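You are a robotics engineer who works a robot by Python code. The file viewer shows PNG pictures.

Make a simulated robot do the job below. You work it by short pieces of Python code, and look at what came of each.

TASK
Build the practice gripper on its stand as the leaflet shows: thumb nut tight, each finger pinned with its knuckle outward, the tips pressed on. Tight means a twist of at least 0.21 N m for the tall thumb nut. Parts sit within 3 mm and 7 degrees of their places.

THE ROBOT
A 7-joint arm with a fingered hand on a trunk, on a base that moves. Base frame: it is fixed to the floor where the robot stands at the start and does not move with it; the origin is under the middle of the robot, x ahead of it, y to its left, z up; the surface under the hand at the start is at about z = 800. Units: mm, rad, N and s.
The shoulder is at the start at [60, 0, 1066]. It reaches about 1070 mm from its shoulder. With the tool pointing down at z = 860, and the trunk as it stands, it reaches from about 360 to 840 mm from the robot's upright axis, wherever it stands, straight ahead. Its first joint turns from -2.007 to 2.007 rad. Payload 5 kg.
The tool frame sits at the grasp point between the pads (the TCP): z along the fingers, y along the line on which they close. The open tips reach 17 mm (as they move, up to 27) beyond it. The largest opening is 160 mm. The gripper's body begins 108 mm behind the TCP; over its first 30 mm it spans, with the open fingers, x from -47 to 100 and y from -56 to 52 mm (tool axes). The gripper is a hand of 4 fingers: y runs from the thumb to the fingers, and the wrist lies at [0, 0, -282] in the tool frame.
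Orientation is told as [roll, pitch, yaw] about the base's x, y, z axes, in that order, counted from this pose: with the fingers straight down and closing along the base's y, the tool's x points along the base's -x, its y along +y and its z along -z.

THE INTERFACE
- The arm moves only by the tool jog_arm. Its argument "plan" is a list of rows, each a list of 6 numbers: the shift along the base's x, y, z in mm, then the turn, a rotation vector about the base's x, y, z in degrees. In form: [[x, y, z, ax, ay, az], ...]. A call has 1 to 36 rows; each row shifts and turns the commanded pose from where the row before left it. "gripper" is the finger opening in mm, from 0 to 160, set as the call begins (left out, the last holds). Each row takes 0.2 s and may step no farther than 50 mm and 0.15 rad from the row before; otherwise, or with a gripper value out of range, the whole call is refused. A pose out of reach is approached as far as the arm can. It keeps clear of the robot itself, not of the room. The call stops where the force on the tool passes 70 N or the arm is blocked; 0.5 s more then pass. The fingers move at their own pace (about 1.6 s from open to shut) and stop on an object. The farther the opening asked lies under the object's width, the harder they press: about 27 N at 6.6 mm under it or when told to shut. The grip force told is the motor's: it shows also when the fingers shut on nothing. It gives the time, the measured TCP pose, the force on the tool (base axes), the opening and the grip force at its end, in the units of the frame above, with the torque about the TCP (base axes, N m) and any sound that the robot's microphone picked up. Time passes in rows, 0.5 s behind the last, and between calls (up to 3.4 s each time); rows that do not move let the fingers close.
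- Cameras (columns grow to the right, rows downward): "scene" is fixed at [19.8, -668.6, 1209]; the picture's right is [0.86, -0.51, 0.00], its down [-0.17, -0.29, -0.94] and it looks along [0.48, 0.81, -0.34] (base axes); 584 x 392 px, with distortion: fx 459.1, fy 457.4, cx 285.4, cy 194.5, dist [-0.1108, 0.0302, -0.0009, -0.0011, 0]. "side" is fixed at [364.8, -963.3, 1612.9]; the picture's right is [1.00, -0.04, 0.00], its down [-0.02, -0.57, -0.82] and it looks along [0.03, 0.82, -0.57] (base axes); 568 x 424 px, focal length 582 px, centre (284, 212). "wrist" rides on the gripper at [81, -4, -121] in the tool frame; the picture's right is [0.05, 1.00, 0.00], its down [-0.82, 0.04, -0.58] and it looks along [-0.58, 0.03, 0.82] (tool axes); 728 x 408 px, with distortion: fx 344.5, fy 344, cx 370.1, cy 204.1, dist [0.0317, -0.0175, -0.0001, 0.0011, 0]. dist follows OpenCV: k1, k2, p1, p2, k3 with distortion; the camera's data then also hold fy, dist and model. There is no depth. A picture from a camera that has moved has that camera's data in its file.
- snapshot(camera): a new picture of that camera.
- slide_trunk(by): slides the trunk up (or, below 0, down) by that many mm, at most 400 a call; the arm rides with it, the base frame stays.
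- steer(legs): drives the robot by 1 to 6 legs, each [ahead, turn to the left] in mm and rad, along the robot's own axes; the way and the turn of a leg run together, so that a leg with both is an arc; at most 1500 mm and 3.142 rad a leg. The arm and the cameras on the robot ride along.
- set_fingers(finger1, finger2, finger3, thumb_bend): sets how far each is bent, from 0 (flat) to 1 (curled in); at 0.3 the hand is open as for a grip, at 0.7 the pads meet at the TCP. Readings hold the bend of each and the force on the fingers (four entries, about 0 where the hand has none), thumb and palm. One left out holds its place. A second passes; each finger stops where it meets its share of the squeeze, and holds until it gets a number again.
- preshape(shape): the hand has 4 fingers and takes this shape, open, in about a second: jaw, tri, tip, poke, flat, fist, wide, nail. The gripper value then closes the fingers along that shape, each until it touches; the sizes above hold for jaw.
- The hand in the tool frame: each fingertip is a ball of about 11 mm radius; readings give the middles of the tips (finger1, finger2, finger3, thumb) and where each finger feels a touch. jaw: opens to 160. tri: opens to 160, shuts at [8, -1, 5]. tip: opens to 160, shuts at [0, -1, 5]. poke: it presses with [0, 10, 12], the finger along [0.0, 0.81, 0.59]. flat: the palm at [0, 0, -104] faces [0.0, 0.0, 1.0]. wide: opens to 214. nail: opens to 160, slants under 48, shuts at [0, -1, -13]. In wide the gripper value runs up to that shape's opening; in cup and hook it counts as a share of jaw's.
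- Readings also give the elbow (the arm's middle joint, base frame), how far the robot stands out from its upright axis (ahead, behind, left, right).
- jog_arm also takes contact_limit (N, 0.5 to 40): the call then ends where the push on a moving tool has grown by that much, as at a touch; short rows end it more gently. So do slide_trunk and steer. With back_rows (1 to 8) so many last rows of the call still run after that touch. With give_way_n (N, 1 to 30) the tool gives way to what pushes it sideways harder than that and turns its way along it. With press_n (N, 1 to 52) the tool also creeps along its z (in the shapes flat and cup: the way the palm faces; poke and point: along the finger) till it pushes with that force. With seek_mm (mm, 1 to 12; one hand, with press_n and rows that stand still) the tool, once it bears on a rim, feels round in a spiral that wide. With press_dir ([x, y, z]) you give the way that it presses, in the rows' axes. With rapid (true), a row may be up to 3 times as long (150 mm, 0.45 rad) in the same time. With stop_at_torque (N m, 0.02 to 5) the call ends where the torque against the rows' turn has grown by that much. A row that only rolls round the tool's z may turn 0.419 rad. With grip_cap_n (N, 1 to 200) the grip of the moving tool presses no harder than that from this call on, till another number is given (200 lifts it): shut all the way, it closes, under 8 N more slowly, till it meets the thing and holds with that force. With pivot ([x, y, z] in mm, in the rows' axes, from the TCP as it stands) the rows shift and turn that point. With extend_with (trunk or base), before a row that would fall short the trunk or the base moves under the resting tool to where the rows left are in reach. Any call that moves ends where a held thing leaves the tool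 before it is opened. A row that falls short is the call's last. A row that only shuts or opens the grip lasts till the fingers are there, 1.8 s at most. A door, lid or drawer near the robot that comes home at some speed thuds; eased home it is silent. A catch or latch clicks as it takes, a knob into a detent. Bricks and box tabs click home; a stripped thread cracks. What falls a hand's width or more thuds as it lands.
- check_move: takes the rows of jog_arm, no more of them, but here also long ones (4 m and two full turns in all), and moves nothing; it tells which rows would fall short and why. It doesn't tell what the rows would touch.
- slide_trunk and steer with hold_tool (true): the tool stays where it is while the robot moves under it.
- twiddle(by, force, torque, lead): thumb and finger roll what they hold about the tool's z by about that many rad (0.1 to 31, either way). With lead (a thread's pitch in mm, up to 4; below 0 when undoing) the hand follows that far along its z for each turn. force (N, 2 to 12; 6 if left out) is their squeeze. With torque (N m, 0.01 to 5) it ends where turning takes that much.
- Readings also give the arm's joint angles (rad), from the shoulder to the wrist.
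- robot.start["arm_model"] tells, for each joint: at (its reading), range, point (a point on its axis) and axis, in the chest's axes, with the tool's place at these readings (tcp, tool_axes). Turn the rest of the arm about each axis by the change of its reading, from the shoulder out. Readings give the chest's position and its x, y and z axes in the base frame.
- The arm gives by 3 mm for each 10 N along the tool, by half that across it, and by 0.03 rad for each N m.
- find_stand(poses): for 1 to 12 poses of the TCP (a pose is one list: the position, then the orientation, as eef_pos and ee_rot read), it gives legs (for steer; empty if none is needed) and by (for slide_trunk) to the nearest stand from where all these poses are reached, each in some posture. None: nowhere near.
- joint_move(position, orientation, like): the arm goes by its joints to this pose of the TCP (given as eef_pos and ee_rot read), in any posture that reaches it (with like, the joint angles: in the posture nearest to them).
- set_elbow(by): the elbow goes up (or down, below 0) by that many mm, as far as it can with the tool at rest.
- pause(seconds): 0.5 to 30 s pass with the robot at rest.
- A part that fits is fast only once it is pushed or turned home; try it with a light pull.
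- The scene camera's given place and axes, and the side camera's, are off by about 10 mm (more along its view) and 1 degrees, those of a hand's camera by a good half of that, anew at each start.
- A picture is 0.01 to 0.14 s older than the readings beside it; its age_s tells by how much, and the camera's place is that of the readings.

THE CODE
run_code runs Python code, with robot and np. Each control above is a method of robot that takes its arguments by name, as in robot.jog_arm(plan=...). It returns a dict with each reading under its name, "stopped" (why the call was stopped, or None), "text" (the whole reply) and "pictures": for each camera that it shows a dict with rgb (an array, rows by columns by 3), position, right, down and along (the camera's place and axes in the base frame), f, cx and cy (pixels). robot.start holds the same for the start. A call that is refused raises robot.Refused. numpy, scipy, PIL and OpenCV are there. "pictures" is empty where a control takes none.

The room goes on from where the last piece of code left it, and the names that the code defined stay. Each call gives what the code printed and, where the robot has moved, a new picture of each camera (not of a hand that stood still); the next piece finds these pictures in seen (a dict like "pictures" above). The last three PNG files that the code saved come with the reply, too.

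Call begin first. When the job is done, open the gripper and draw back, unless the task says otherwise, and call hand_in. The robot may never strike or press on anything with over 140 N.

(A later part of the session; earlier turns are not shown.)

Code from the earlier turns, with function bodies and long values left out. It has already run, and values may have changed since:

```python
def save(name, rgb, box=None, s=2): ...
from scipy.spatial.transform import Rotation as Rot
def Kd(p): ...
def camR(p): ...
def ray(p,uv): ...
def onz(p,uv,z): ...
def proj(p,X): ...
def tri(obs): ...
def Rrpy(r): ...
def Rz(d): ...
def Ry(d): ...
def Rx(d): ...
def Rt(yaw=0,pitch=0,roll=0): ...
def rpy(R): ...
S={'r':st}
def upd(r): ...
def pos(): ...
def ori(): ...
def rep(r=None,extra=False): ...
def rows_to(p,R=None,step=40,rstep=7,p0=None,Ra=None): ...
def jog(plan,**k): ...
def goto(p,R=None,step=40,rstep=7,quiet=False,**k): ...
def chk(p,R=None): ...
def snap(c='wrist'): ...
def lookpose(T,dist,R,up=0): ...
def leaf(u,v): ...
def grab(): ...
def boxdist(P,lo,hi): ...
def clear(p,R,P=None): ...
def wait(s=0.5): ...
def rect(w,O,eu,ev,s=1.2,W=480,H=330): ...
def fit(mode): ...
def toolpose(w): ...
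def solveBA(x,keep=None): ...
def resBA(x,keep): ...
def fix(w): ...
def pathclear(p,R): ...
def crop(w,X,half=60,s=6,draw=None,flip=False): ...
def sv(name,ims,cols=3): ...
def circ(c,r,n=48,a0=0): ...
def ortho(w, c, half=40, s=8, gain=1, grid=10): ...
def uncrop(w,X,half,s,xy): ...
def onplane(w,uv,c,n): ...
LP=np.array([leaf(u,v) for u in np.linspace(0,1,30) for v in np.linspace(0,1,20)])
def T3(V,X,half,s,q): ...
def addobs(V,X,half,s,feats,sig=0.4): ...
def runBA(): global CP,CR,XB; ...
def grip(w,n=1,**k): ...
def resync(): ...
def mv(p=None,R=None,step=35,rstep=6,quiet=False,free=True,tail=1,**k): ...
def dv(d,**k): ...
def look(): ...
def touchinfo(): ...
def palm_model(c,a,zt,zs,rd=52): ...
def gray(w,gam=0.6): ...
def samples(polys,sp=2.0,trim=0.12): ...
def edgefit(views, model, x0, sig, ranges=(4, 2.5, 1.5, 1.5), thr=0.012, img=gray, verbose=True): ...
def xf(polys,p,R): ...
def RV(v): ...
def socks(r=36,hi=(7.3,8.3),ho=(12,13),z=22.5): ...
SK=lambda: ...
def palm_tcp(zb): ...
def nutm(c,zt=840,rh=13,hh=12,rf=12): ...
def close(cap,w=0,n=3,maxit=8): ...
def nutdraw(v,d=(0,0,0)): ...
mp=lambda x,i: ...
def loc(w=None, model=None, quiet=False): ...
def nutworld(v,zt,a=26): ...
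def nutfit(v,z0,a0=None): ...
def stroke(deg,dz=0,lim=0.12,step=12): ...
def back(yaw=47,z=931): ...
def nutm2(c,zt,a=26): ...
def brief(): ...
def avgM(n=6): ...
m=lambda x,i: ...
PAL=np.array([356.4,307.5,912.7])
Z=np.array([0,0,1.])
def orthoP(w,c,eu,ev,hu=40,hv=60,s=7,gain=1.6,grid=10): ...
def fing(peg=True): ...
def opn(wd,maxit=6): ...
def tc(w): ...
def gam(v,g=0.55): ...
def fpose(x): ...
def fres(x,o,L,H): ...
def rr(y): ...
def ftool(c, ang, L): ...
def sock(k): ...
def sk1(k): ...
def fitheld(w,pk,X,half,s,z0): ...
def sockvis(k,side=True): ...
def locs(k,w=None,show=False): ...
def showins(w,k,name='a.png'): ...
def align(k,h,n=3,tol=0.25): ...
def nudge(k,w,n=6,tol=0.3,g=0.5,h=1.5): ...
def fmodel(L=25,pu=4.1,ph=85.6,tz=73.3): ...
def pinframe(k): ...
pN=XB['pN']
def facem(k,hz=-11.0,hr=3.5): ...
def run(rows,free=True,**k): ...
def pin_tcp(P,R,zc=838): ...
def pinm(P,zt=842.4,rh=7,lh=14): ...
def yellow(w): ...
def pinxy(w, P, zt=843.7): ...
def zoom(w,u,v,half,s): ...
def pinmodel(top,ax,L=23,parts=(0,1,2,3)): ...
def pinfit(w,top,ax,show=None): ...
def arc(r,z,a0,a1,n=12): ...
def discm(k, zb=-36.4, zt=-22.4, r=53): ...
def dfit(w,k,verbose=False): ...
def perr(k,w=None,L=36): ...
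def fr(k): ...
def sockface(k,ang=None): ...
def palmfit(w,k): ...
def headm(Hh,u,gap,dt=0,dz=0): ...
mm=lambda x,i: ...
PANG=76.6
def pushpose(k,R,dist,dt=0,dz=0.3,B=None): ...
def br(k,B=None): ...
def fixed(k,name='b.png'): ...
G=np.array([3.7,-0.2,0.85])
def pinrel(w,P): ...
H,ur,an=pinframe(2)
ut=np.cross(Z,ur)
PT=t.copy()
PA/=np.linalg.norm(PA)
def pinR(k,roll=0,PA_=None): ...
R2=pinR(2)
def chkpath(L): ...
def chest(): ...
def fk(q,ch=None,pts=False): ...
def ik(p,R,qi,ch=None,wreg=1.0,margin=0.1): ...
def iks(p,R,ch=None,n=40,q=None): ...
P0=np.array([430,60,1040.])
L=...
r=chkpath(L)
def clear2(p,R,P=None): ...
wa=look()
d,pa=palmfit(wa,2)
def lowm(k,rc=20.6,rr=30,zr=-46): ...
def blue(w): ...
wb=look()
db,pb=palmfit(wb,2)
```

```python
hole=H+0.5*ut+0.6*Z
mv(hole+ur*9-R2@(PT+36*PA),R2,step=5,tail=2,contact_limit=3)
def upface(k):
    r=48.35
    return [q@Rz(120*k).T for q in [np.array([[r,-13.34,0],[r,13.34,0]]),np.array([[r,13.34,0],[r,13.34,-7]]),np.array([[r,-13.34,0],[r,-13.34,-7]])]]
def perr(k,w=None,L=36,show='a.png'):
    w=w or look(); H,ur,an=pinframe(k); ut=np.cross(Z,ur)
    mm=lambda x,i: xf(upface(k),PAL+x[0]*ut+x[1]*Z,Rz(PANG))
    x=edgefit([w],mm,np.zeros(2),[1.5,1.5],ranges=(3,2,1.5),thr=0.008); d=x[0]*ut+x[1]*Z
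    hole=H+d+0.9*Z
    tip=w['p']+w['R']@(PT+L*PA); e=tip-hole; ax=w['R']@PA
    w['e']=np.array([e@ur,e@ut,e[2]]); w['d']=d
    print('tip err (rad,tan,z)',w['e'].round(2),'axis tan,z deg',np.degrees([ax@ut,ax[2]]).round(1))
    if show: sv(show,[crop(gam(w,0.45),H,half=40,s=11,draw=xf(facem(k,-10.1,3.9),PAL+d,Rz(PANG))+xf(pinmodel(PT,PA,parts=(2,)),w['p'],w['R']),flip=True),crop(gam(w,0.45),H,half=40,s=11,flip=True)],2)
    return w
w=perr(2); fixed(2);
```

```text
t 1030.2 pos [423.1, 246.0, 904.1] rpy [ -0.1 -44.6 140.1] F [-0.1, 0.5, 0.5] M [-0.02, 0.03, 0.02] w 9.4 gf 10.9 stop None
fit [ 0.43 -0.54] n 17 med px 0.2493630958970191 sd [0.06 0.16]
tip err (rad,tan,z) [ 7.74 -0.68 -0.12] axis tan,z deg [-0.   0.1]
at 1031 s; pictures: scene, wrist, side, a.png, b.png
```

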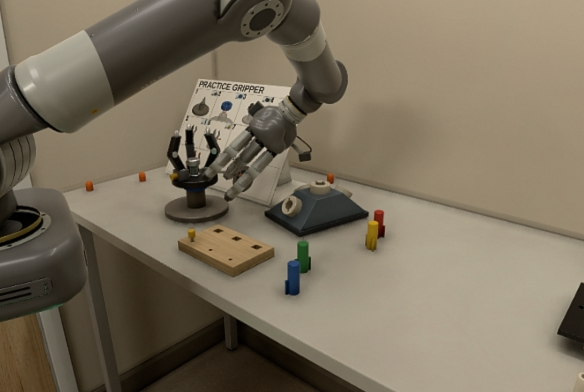

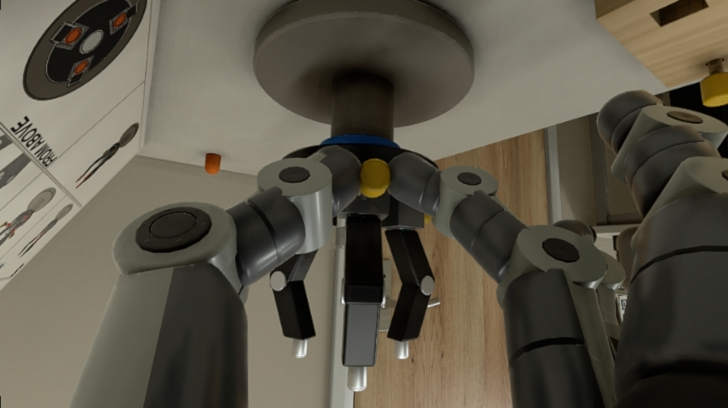

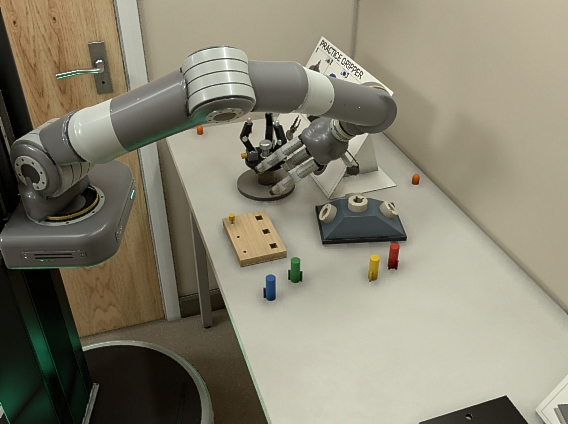

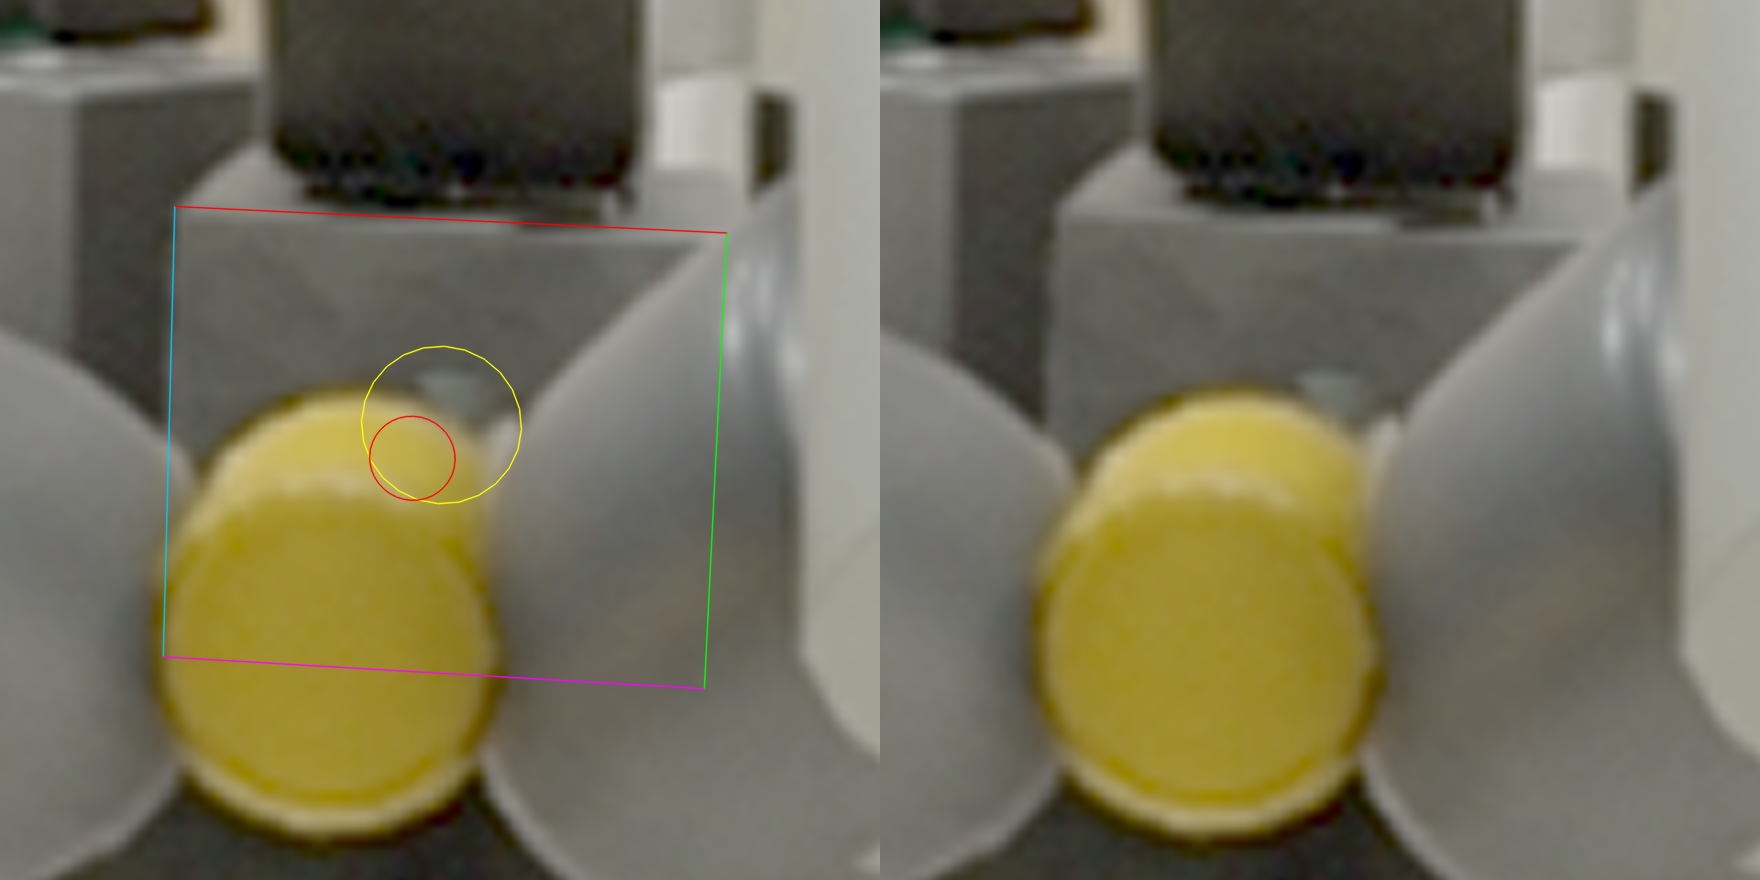

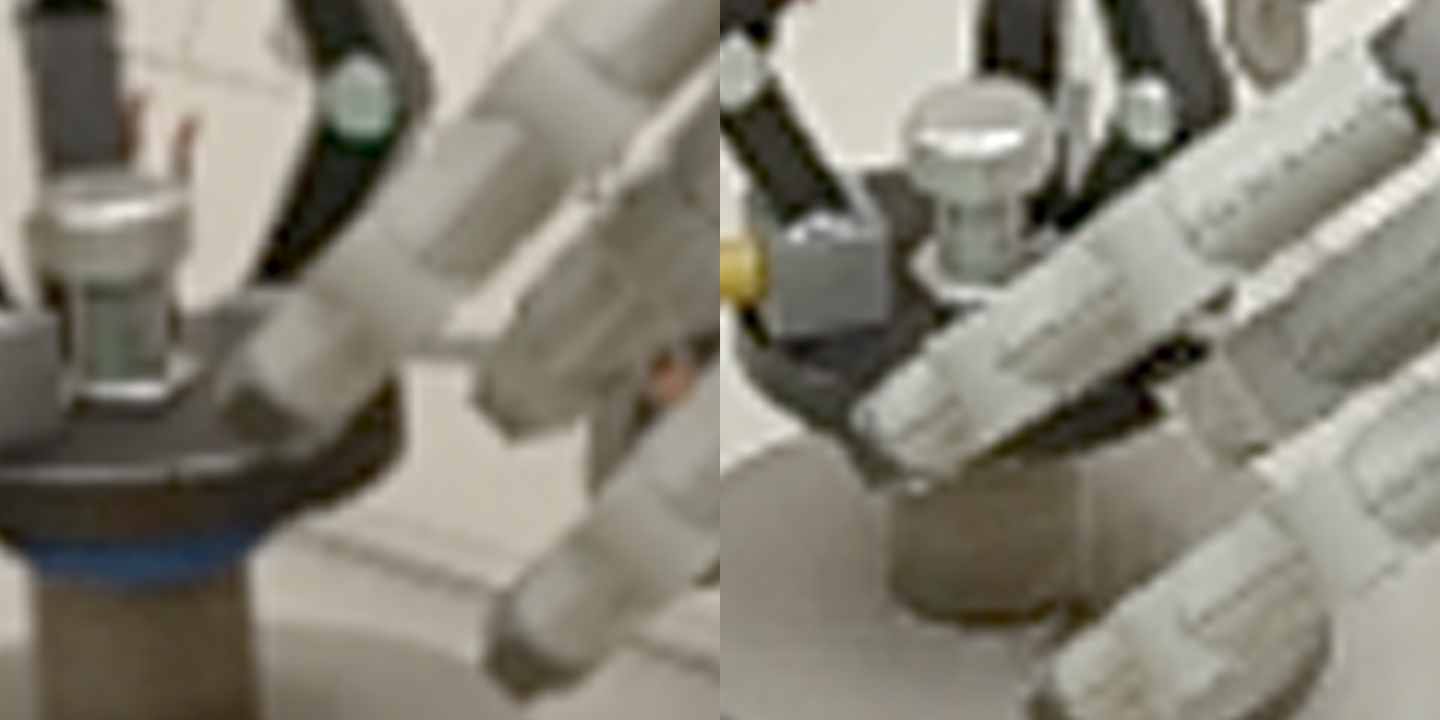

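```python
dv(0.6*ut-0.2*Z-ur*4,step=2,tail=1,quiet=True); fr(2)
for i in range(3):
    r=run([list(-ur*1.25)+[0,0,0]]*4,contact_limit=2.5,free=False); fr(2)
    if r['stopped']: break
touchinfo()
w=perr(2); fixed(2);
```

```text
tip [ 4.4 -0.  -0.6] F(rad,tan,z) [-0.6 -0.8  0. ] None 9.7 9.9
tip [ 1.1  0.1 -0.9] F(rad,tan,z) [-0.9 -0.1 -0.6] None 8.3 8.1
tip [-6.7 -0.1 -1. ] F(rad,tan,z) [-0.8  0.4  0.1] None 8.5 8.4
tip [-11.3   2.6   0.1] F(rad,tan,z) [ 1.  -0.8 -0.6] None 8.2 7.7
['width: 7.6', 'finger_force: 11.5', 'finger forces: [0.0, 8.2, 0.0, 0.0, 7.7, 0.0]', 'fingertips: [[30.6, 94.3, 4.9], [0.9, 10.6, 4.3], [-30.2, 94.6, 4.2], [-0.1, -13.3, 3.0]]', 'touch: [-, [0.2, 6.7, 4.6], -, [0.2, -6.2, 2.7]]']
fit [ 1.6  -0.35] n 9 med px 0.39787619782495454 sd [0.11 0.12]
tip err (rad,tan,z) [-12.55  -0.19  -0.19] axis tan,z deg [-0.1  0.1]
at 1036 s; pictures: scene, wrist, side, a.png, b.png
```

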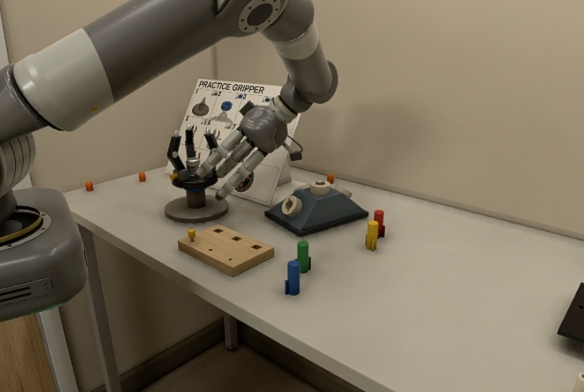

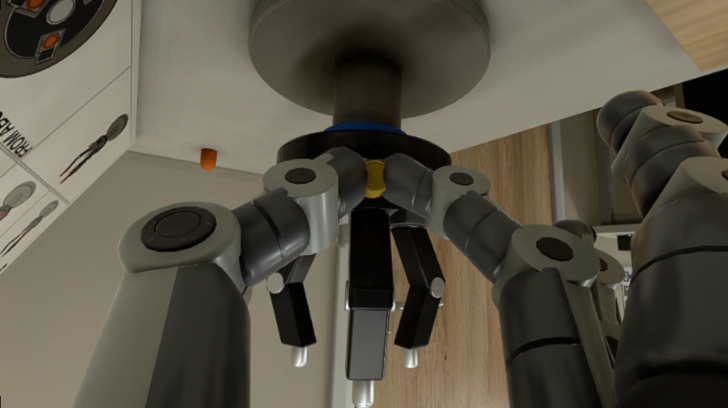

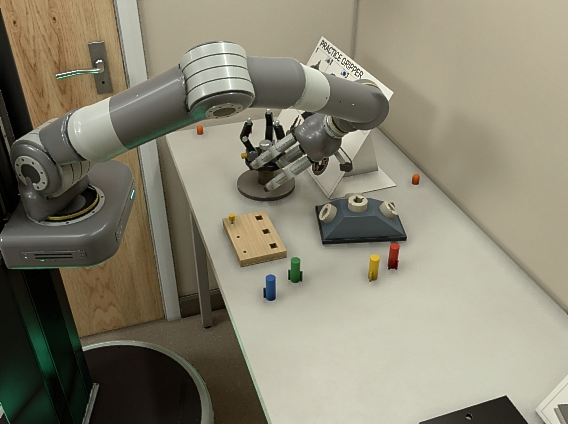

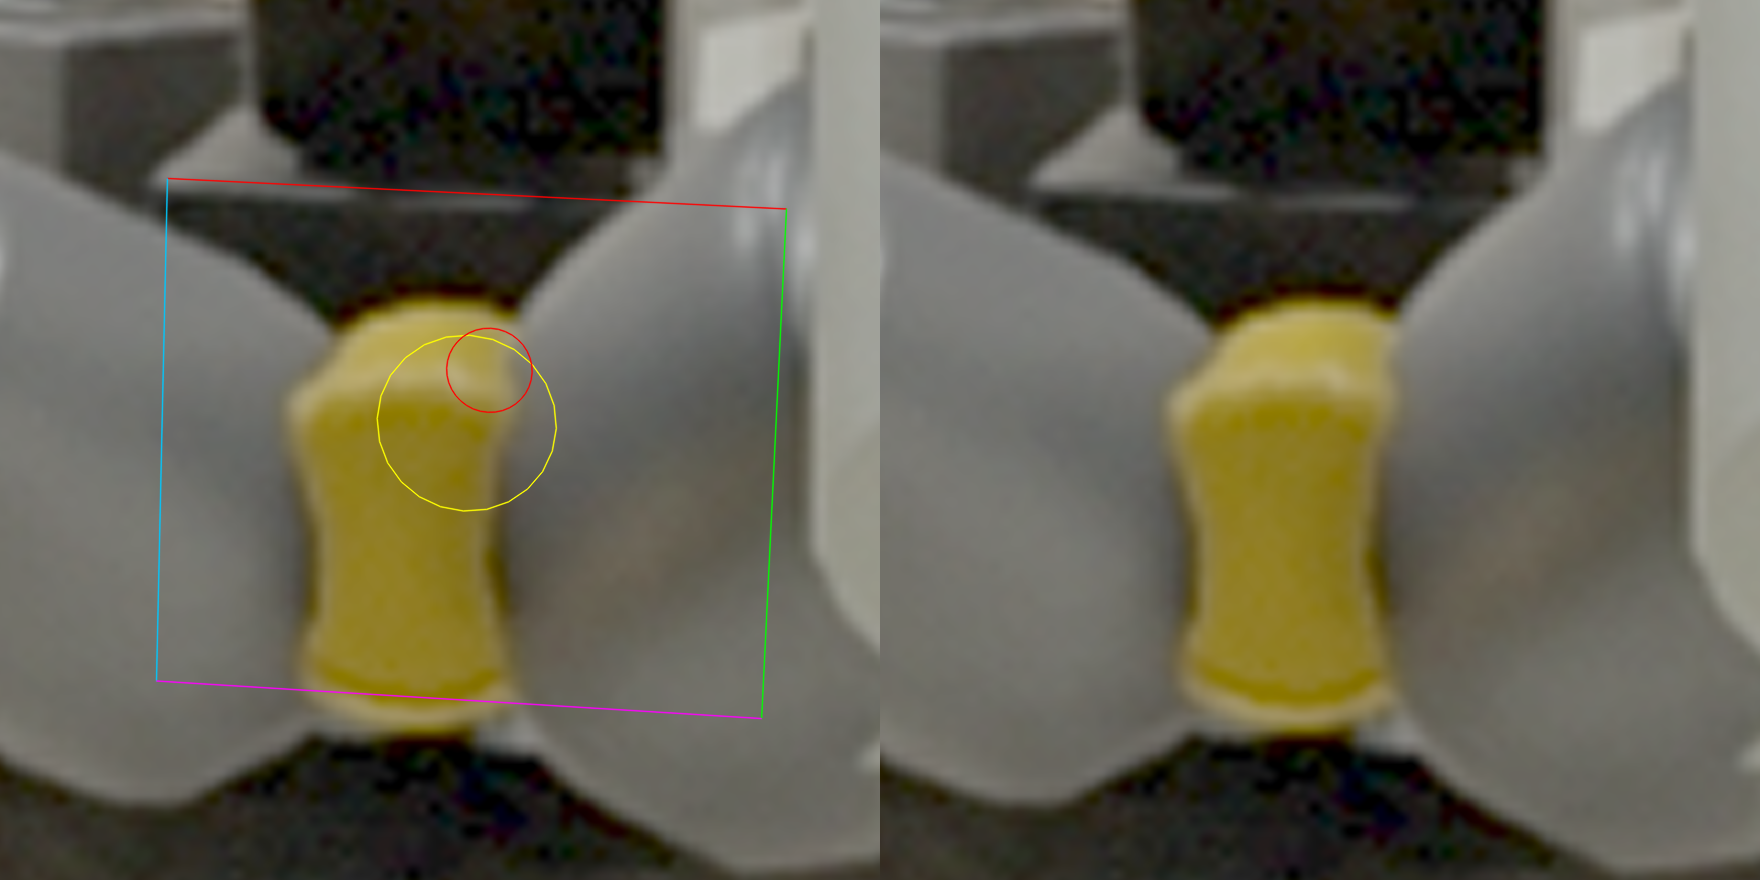

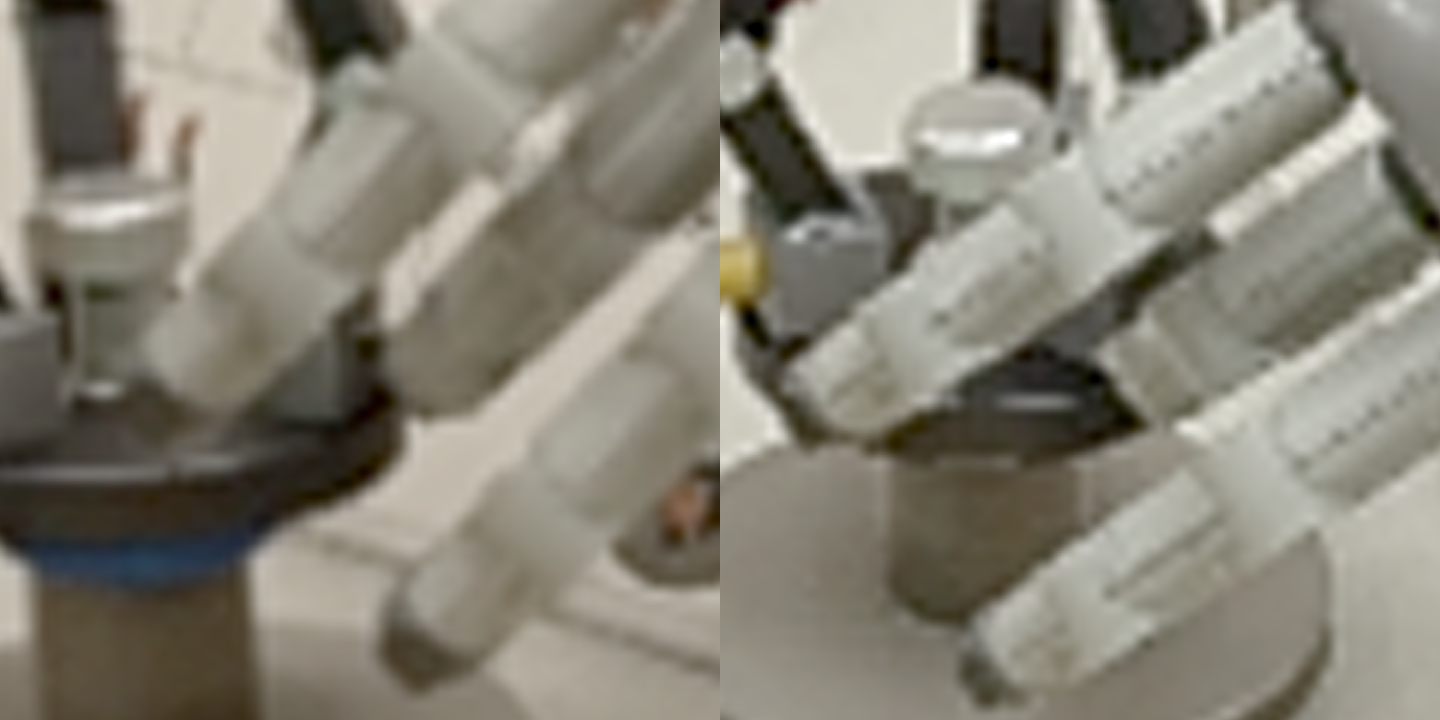

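```python
r=run([list(-ur*1.17-0.1*ut)+[0,0,0]]*3,contact_limit=2.5,free=False); fr(2)
opn(26); resync()
dv(ur*14,step=3.5); dv(ur*14+[0,0,14],step=7)
w=look(); d,pa=palmfit(w,2); print(d,pa)
sv('a.png',[crop(gam(w,0.5),H,half=70,s=6,draw=xf(facem(2,-10.1,3.9),PAL+d,Rz(pa))+headm(H+d+0.9*Z,ur,9),flip=True)],1); fixed(2);
```

```text
tip [-13.6   0.9  -0.8] F(rad,tan,z) [ 0.2 -0.5 -0.1] None 8.1 8.1
t 1038.3 pos [407.6, 261.5, 903.9] rpy [ -0.1 -44.6 140.1] F [0.3, 0.5, 0.5] M [-0.02, 0.0, 0.01] w 25.0 gf 0.0 stop None
['mean force: [0.05, 0.08, -0.19]', 'width: 25.0', 'finger_force: 0.0', 'finger forces: [0.1, 0.0, 0.0, 0.0, 0.1, 0.0]', 'fingertips: [[30.1, 123.8, -15.8], [0.0, 23.2, 6.2], [-29.9, 124.4, -13.8], [0.3, -25.2, 4.6]]']
t 1039.6 pos [416.7, 252.8, 905.1] rpy [ -0.1 -44.6 140.1] F [0.1, -0.2, 0.4] M [0.01, -0.01, 0.0] w 25.0 gf 0.1 stop None
t 1040.8 pos [427.8, 243.1, 919.0] rpy [ -0.1 -44.6 140.1] F [-0.4, -0.2, 0.1] M [0.0, -0.01, 0.0] w 25.0 gf 0.0 stop None
fit [-0.88  1.24 -0.17 -0.4 ] n 45 med px 0.24458447803787958 sd [0.27 0.07 0.15 0.12]
[ 0.21  1.51 -0.17] 76.19839143646406
at 1041 s; pictures: scene, wrist, side, a.png, b.png
```

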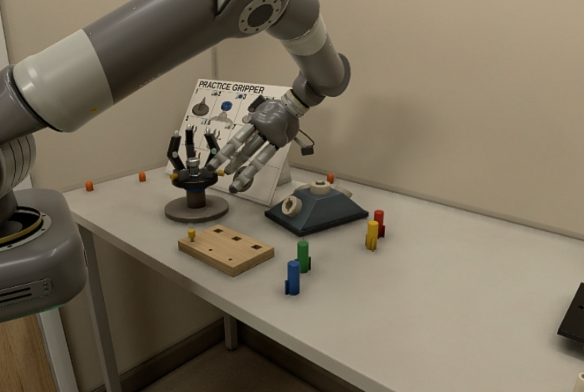

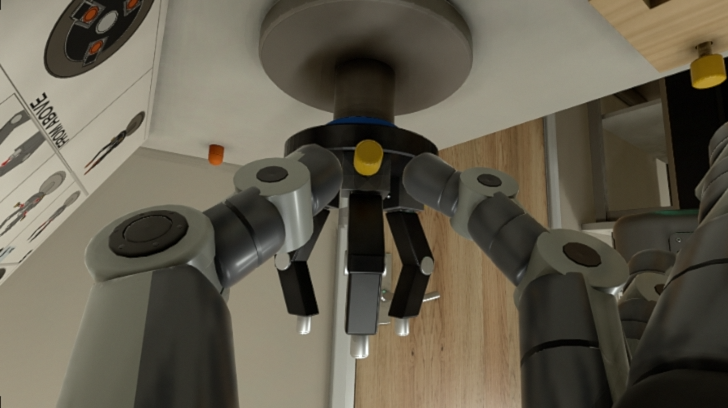

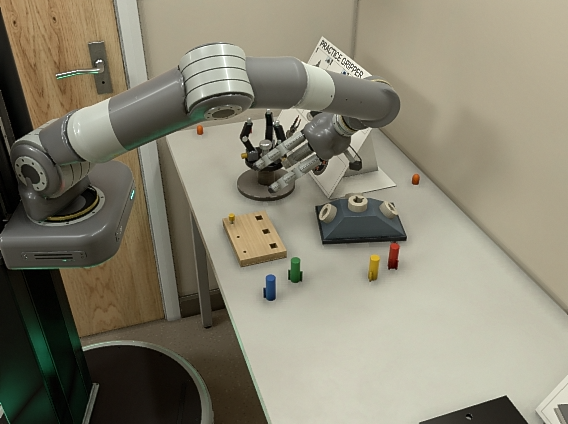

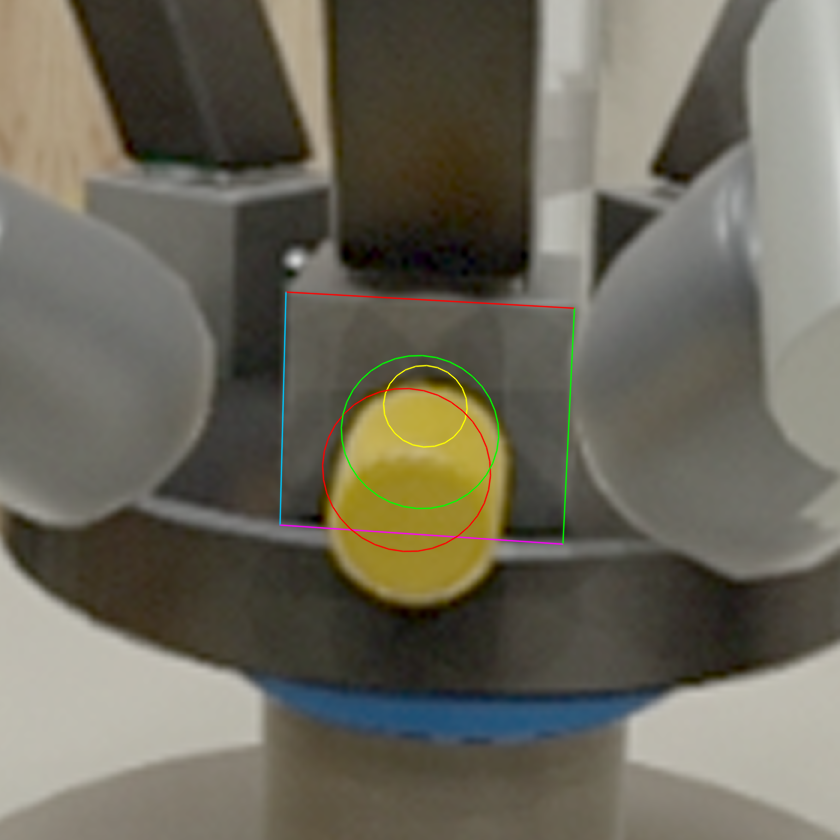

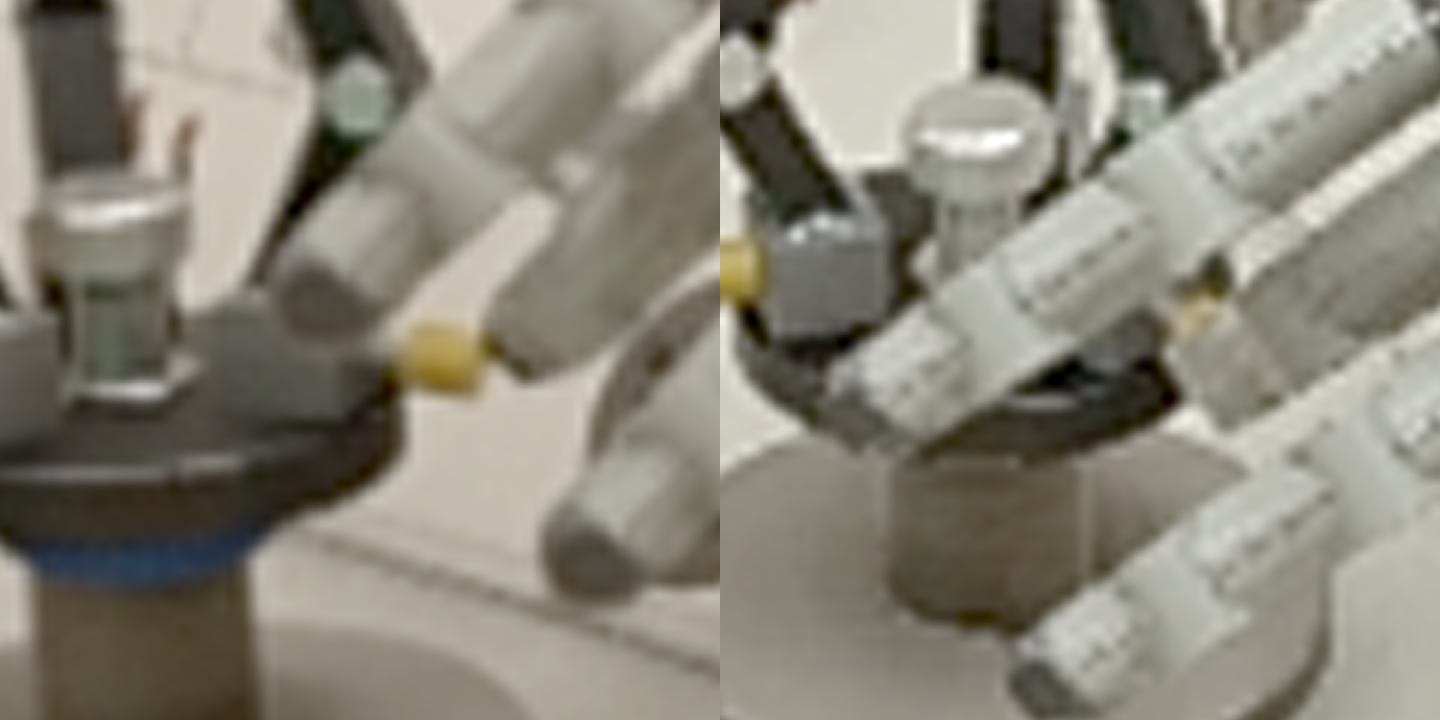

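```python
TB=np.array(S['r']['fingertips'][3]); R2=Rt(an+180,-45); br(2)
print(clear2(pushpose(2,R2,52,-1,4),R2))
mv(pushpose(2,R2,54,-1,16),R2,step=10,contact_limit=3)
mv(pushpose(2,R2,50,-1,4),R2,step=5,tail=2,contact_limit=3); br(2)
fixed(2,'a.png')
for i in range(8):
    r=run([list(-ur*1.0)+[0,0,0]]*3,contact_limit=3,free=False); br(2)
    if r['stopped']: break
wait(0.5); br(2)
fixed(2);
```

```text
ball [43.1 27.4 13.7] F(rad,tan,z) [ 0.1  0.1 -0.3]  [0.0, 0.0, 0.1, 0.0, 0.0, 0.0] 
49.33636391285155
t 1042.9 pos [415.9, 214.3, 922.0] rpy [ -0.2 -44.9 136.5] F [0.8, 0.6, -0.4] M [-0.01, 0.0, -0.02] w 25.0 gf 0.0 stop None
t 1044.1 pos [412.6, 221.4, 909.3] rpy [ -0.1 -44.9 136.7] F [-0.8, 0.7, -0.8] M [0.0, -0.01, 0.02] w 25.0 gf 0.0 stop None
ball [48.6  1.3  4.2] F(rad,tan,z) [-0.4  0.2 -0.1]  [0.0, 0.1, 0.0, 0.1, 0.1, 0.0] 
ball [46.1 -1.1  3.3] F(rad,tan,z) [ 0.1  0.3 -0.4]  [0.0, 0.0, 0.0, 0.0, 0.0, 0.0] 
ball [43.  -0.1  2.9] F(rad,tan,z) [ 0.1 -0.6 -0.9]  [0.0, 0.0, 0.0, 0.0, 0.0, 0.0] 
ball [39.7  0.3  2.6] F(rad,tan,z) [ 0.1 -0.6  0.3]  [0.0, 0.0, 0.1, 0.1, 0.0, 0.0] 
ball [37.2  1.2  3.7] F(rad,tan,z) [-0.3 -0.7  0.6]  [0.0, 0.0, 0.0, 0.0, 0.2, 0.0] 
ball [35.8 -0.4  2.3] F(rad,tan,z) [ 0.2 -0.4 -0.5]  [0.1, 0.0, 0.0, 0.0, 0.0, 0.1] 
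ball [32.4  0.5  3.8] F(rad,tan,z) [-0.1  0.  -0.7]  [0.0, 0.0, 0.0, 0.0, 0.1, 0.1] 
ball [30.3  0.8  4.8] F(rad,tan,z) [ 2.2 -0.7 -0.6]  [0.0, 0.0, 0.1, 0.0, 2.1, 0.0] [None, None, None, [-8.0, -28.2, 19.1]]
ball [30.   1.   4.6] F(rad,tan,z) [ 0.3  0.4 -0.6] stopped in row 3: the force on [0.0, 0.0, 0.0, 0.0, 1.0, 0.0] [None, None, None, [-7.6, -28.6, 18.8]]
ball [29.8  2.6  5.4] F(rad,tan,z) [ 0.6  0.2 -0.1]  [0.0, 0.1, 0.1, 0.0, 0.5, 0.1] [None, None, None, [-7.5, -29.8, 18.5]]
at 1053 s; pictures: scene, wrist, side, a.png, b.png
```

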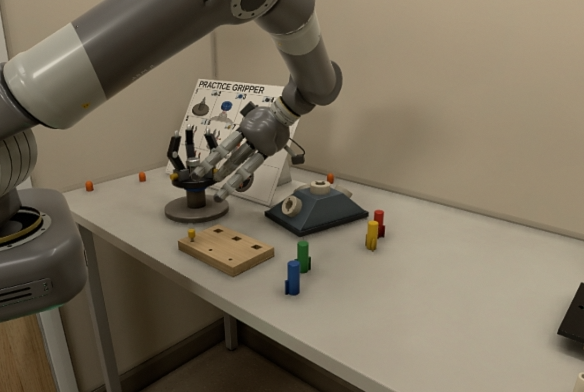

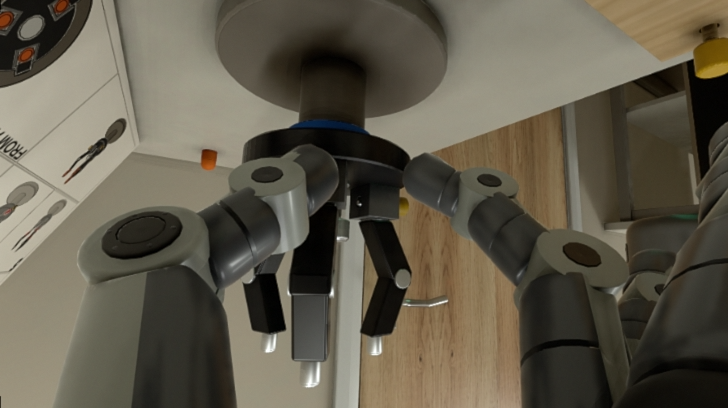

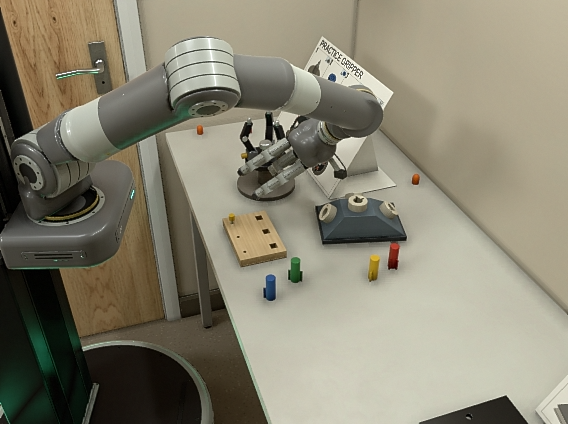

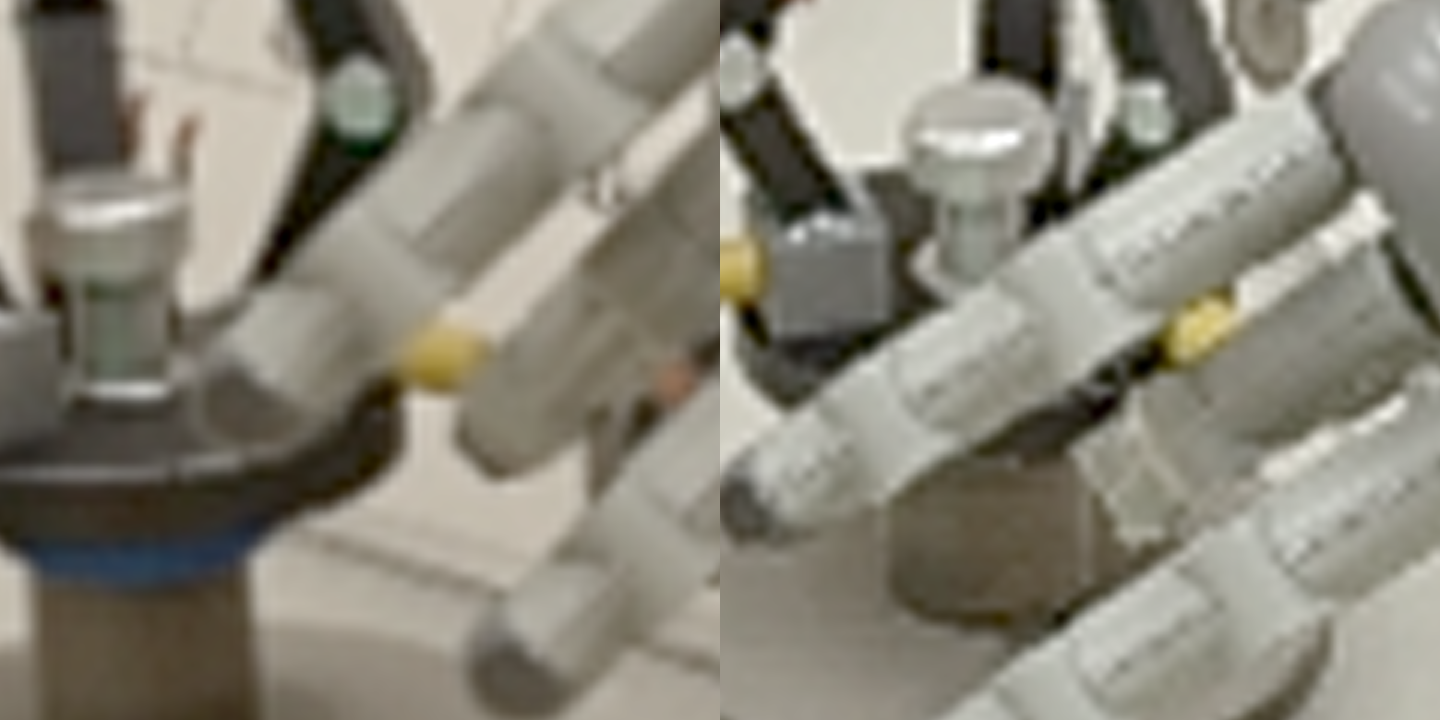

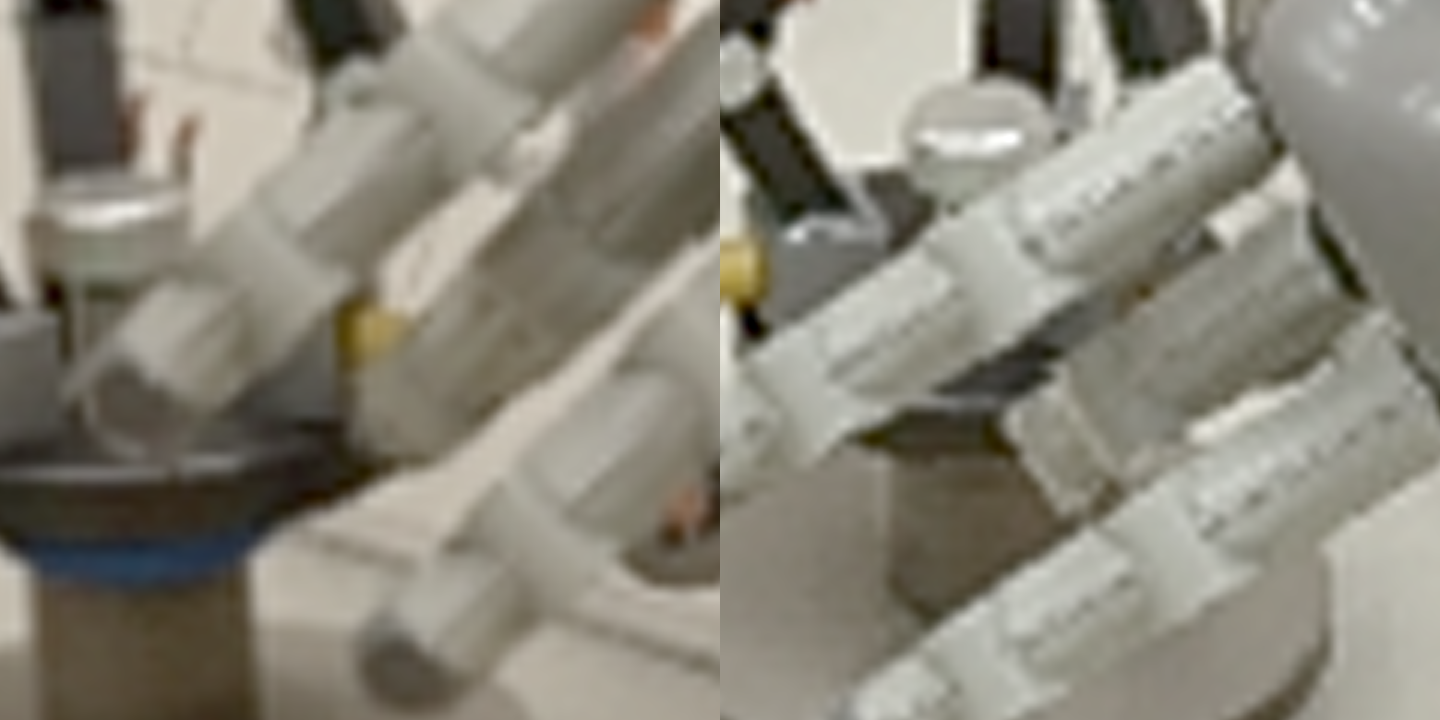

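```python
dv(ur*20,step=5,quiet=True); mv(H+ur*60+[0,0,45],R2,step=12,tail=2)
w=look(); wS2=w; d,pa=palmfit(w,2); print(d,pa)
sv('a.png',[crop(gam(w,0.5),H,half=70,s=6,draw=xf(facem(2,-10.1,3.9),PAL+d,Rz(pa))+headm(H+d+0.9*Z,ur,0),flip=True)],1); fixed(2);
def gpts(tips=False):
    P=[]
    for k in range(3):
        R=Rz(PANG+120*k); L=[]
        for (r0,z0),(r1,z1) in [((35,912),(55,951)),((55,951),(40,988)),((40,988),(40,1012 if tips else 1000))]:
            for s in np.linspace(0,1,6):
                for dr in(-9,9):
                    for dt in(-10,10): L.append([r0+(r1-r0)*s+dr,dt,z0+(z1-z0)*s])
        L+=[[62,0,902],[62,7,902],[62,-7,902],[62,0,909]]
        P.append(np.array(L)@R.T+np.r_[PAL[:2],0])
    return np.vstack(P+[circ(np.r_[PAL[:2],890],53,24),circ(np.r_[PAL[:2],812],75,24)])
GP=gpts()
for yaw in (100,107,115,125):
    R=Rt(yaw,45); p=np.r_[pN[:2],843.7]-R@G; print(yaw,round(clear2(p,R,GP)),round(clear2(p+[0,0,40],R,GP)))
H0,u0,a0=pinframe(0)
for roll in (0,-10,10,20,-20,-30,30):
    R=Rot.from_rotvec(-u0*np.radians(roll)).as_matrix()@Rt(a0+180,-45)
    print(roll,'y up',(R@[0,1,0])[2].round(2),[round(clear2(H0+u0*dd+[0,0,dz],R)) for dd,dz in[(20,0),(45,0),(60,30),(70,45),(70,100)]])
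```

```text
t 1055.4 pos [435.2, 234.7, 946.6] rpy [ -0.2 -45.  136.8] F [0.5, 0.9, 0.9] M [0.01, 0.0, -0.02] w 24.9 gf 0.0 stop None
fit [-1.13  0.77 -0.16  0.08] n 52 med px 0.27636987248683403 sd [0.27 0.06 0.18 0.22]
[-0.29  1.33 -0.16] 76.68386960616846
100 0 0
107 0 0
115 9 8
125 12 12
0 y up 0.0 [0, 0, 0, 0, 18]
-10 y up -0.17 [0, 0, 0, 0, 6]
10 y up 0.17 [0, 0, 0, 1, 25]
20 y up 0.34 [10, 2, 8, 9, 37]
-20 y up -0.34 [0, 0, 0, 0, 0]
-30 y up -0.5 [0, 0, 0, 0, 0]
30 y up 0.5 [23, 14, 21, 23, 51]
at 1056 s; pictures: scene, wrist, side, a.png, b.png
```

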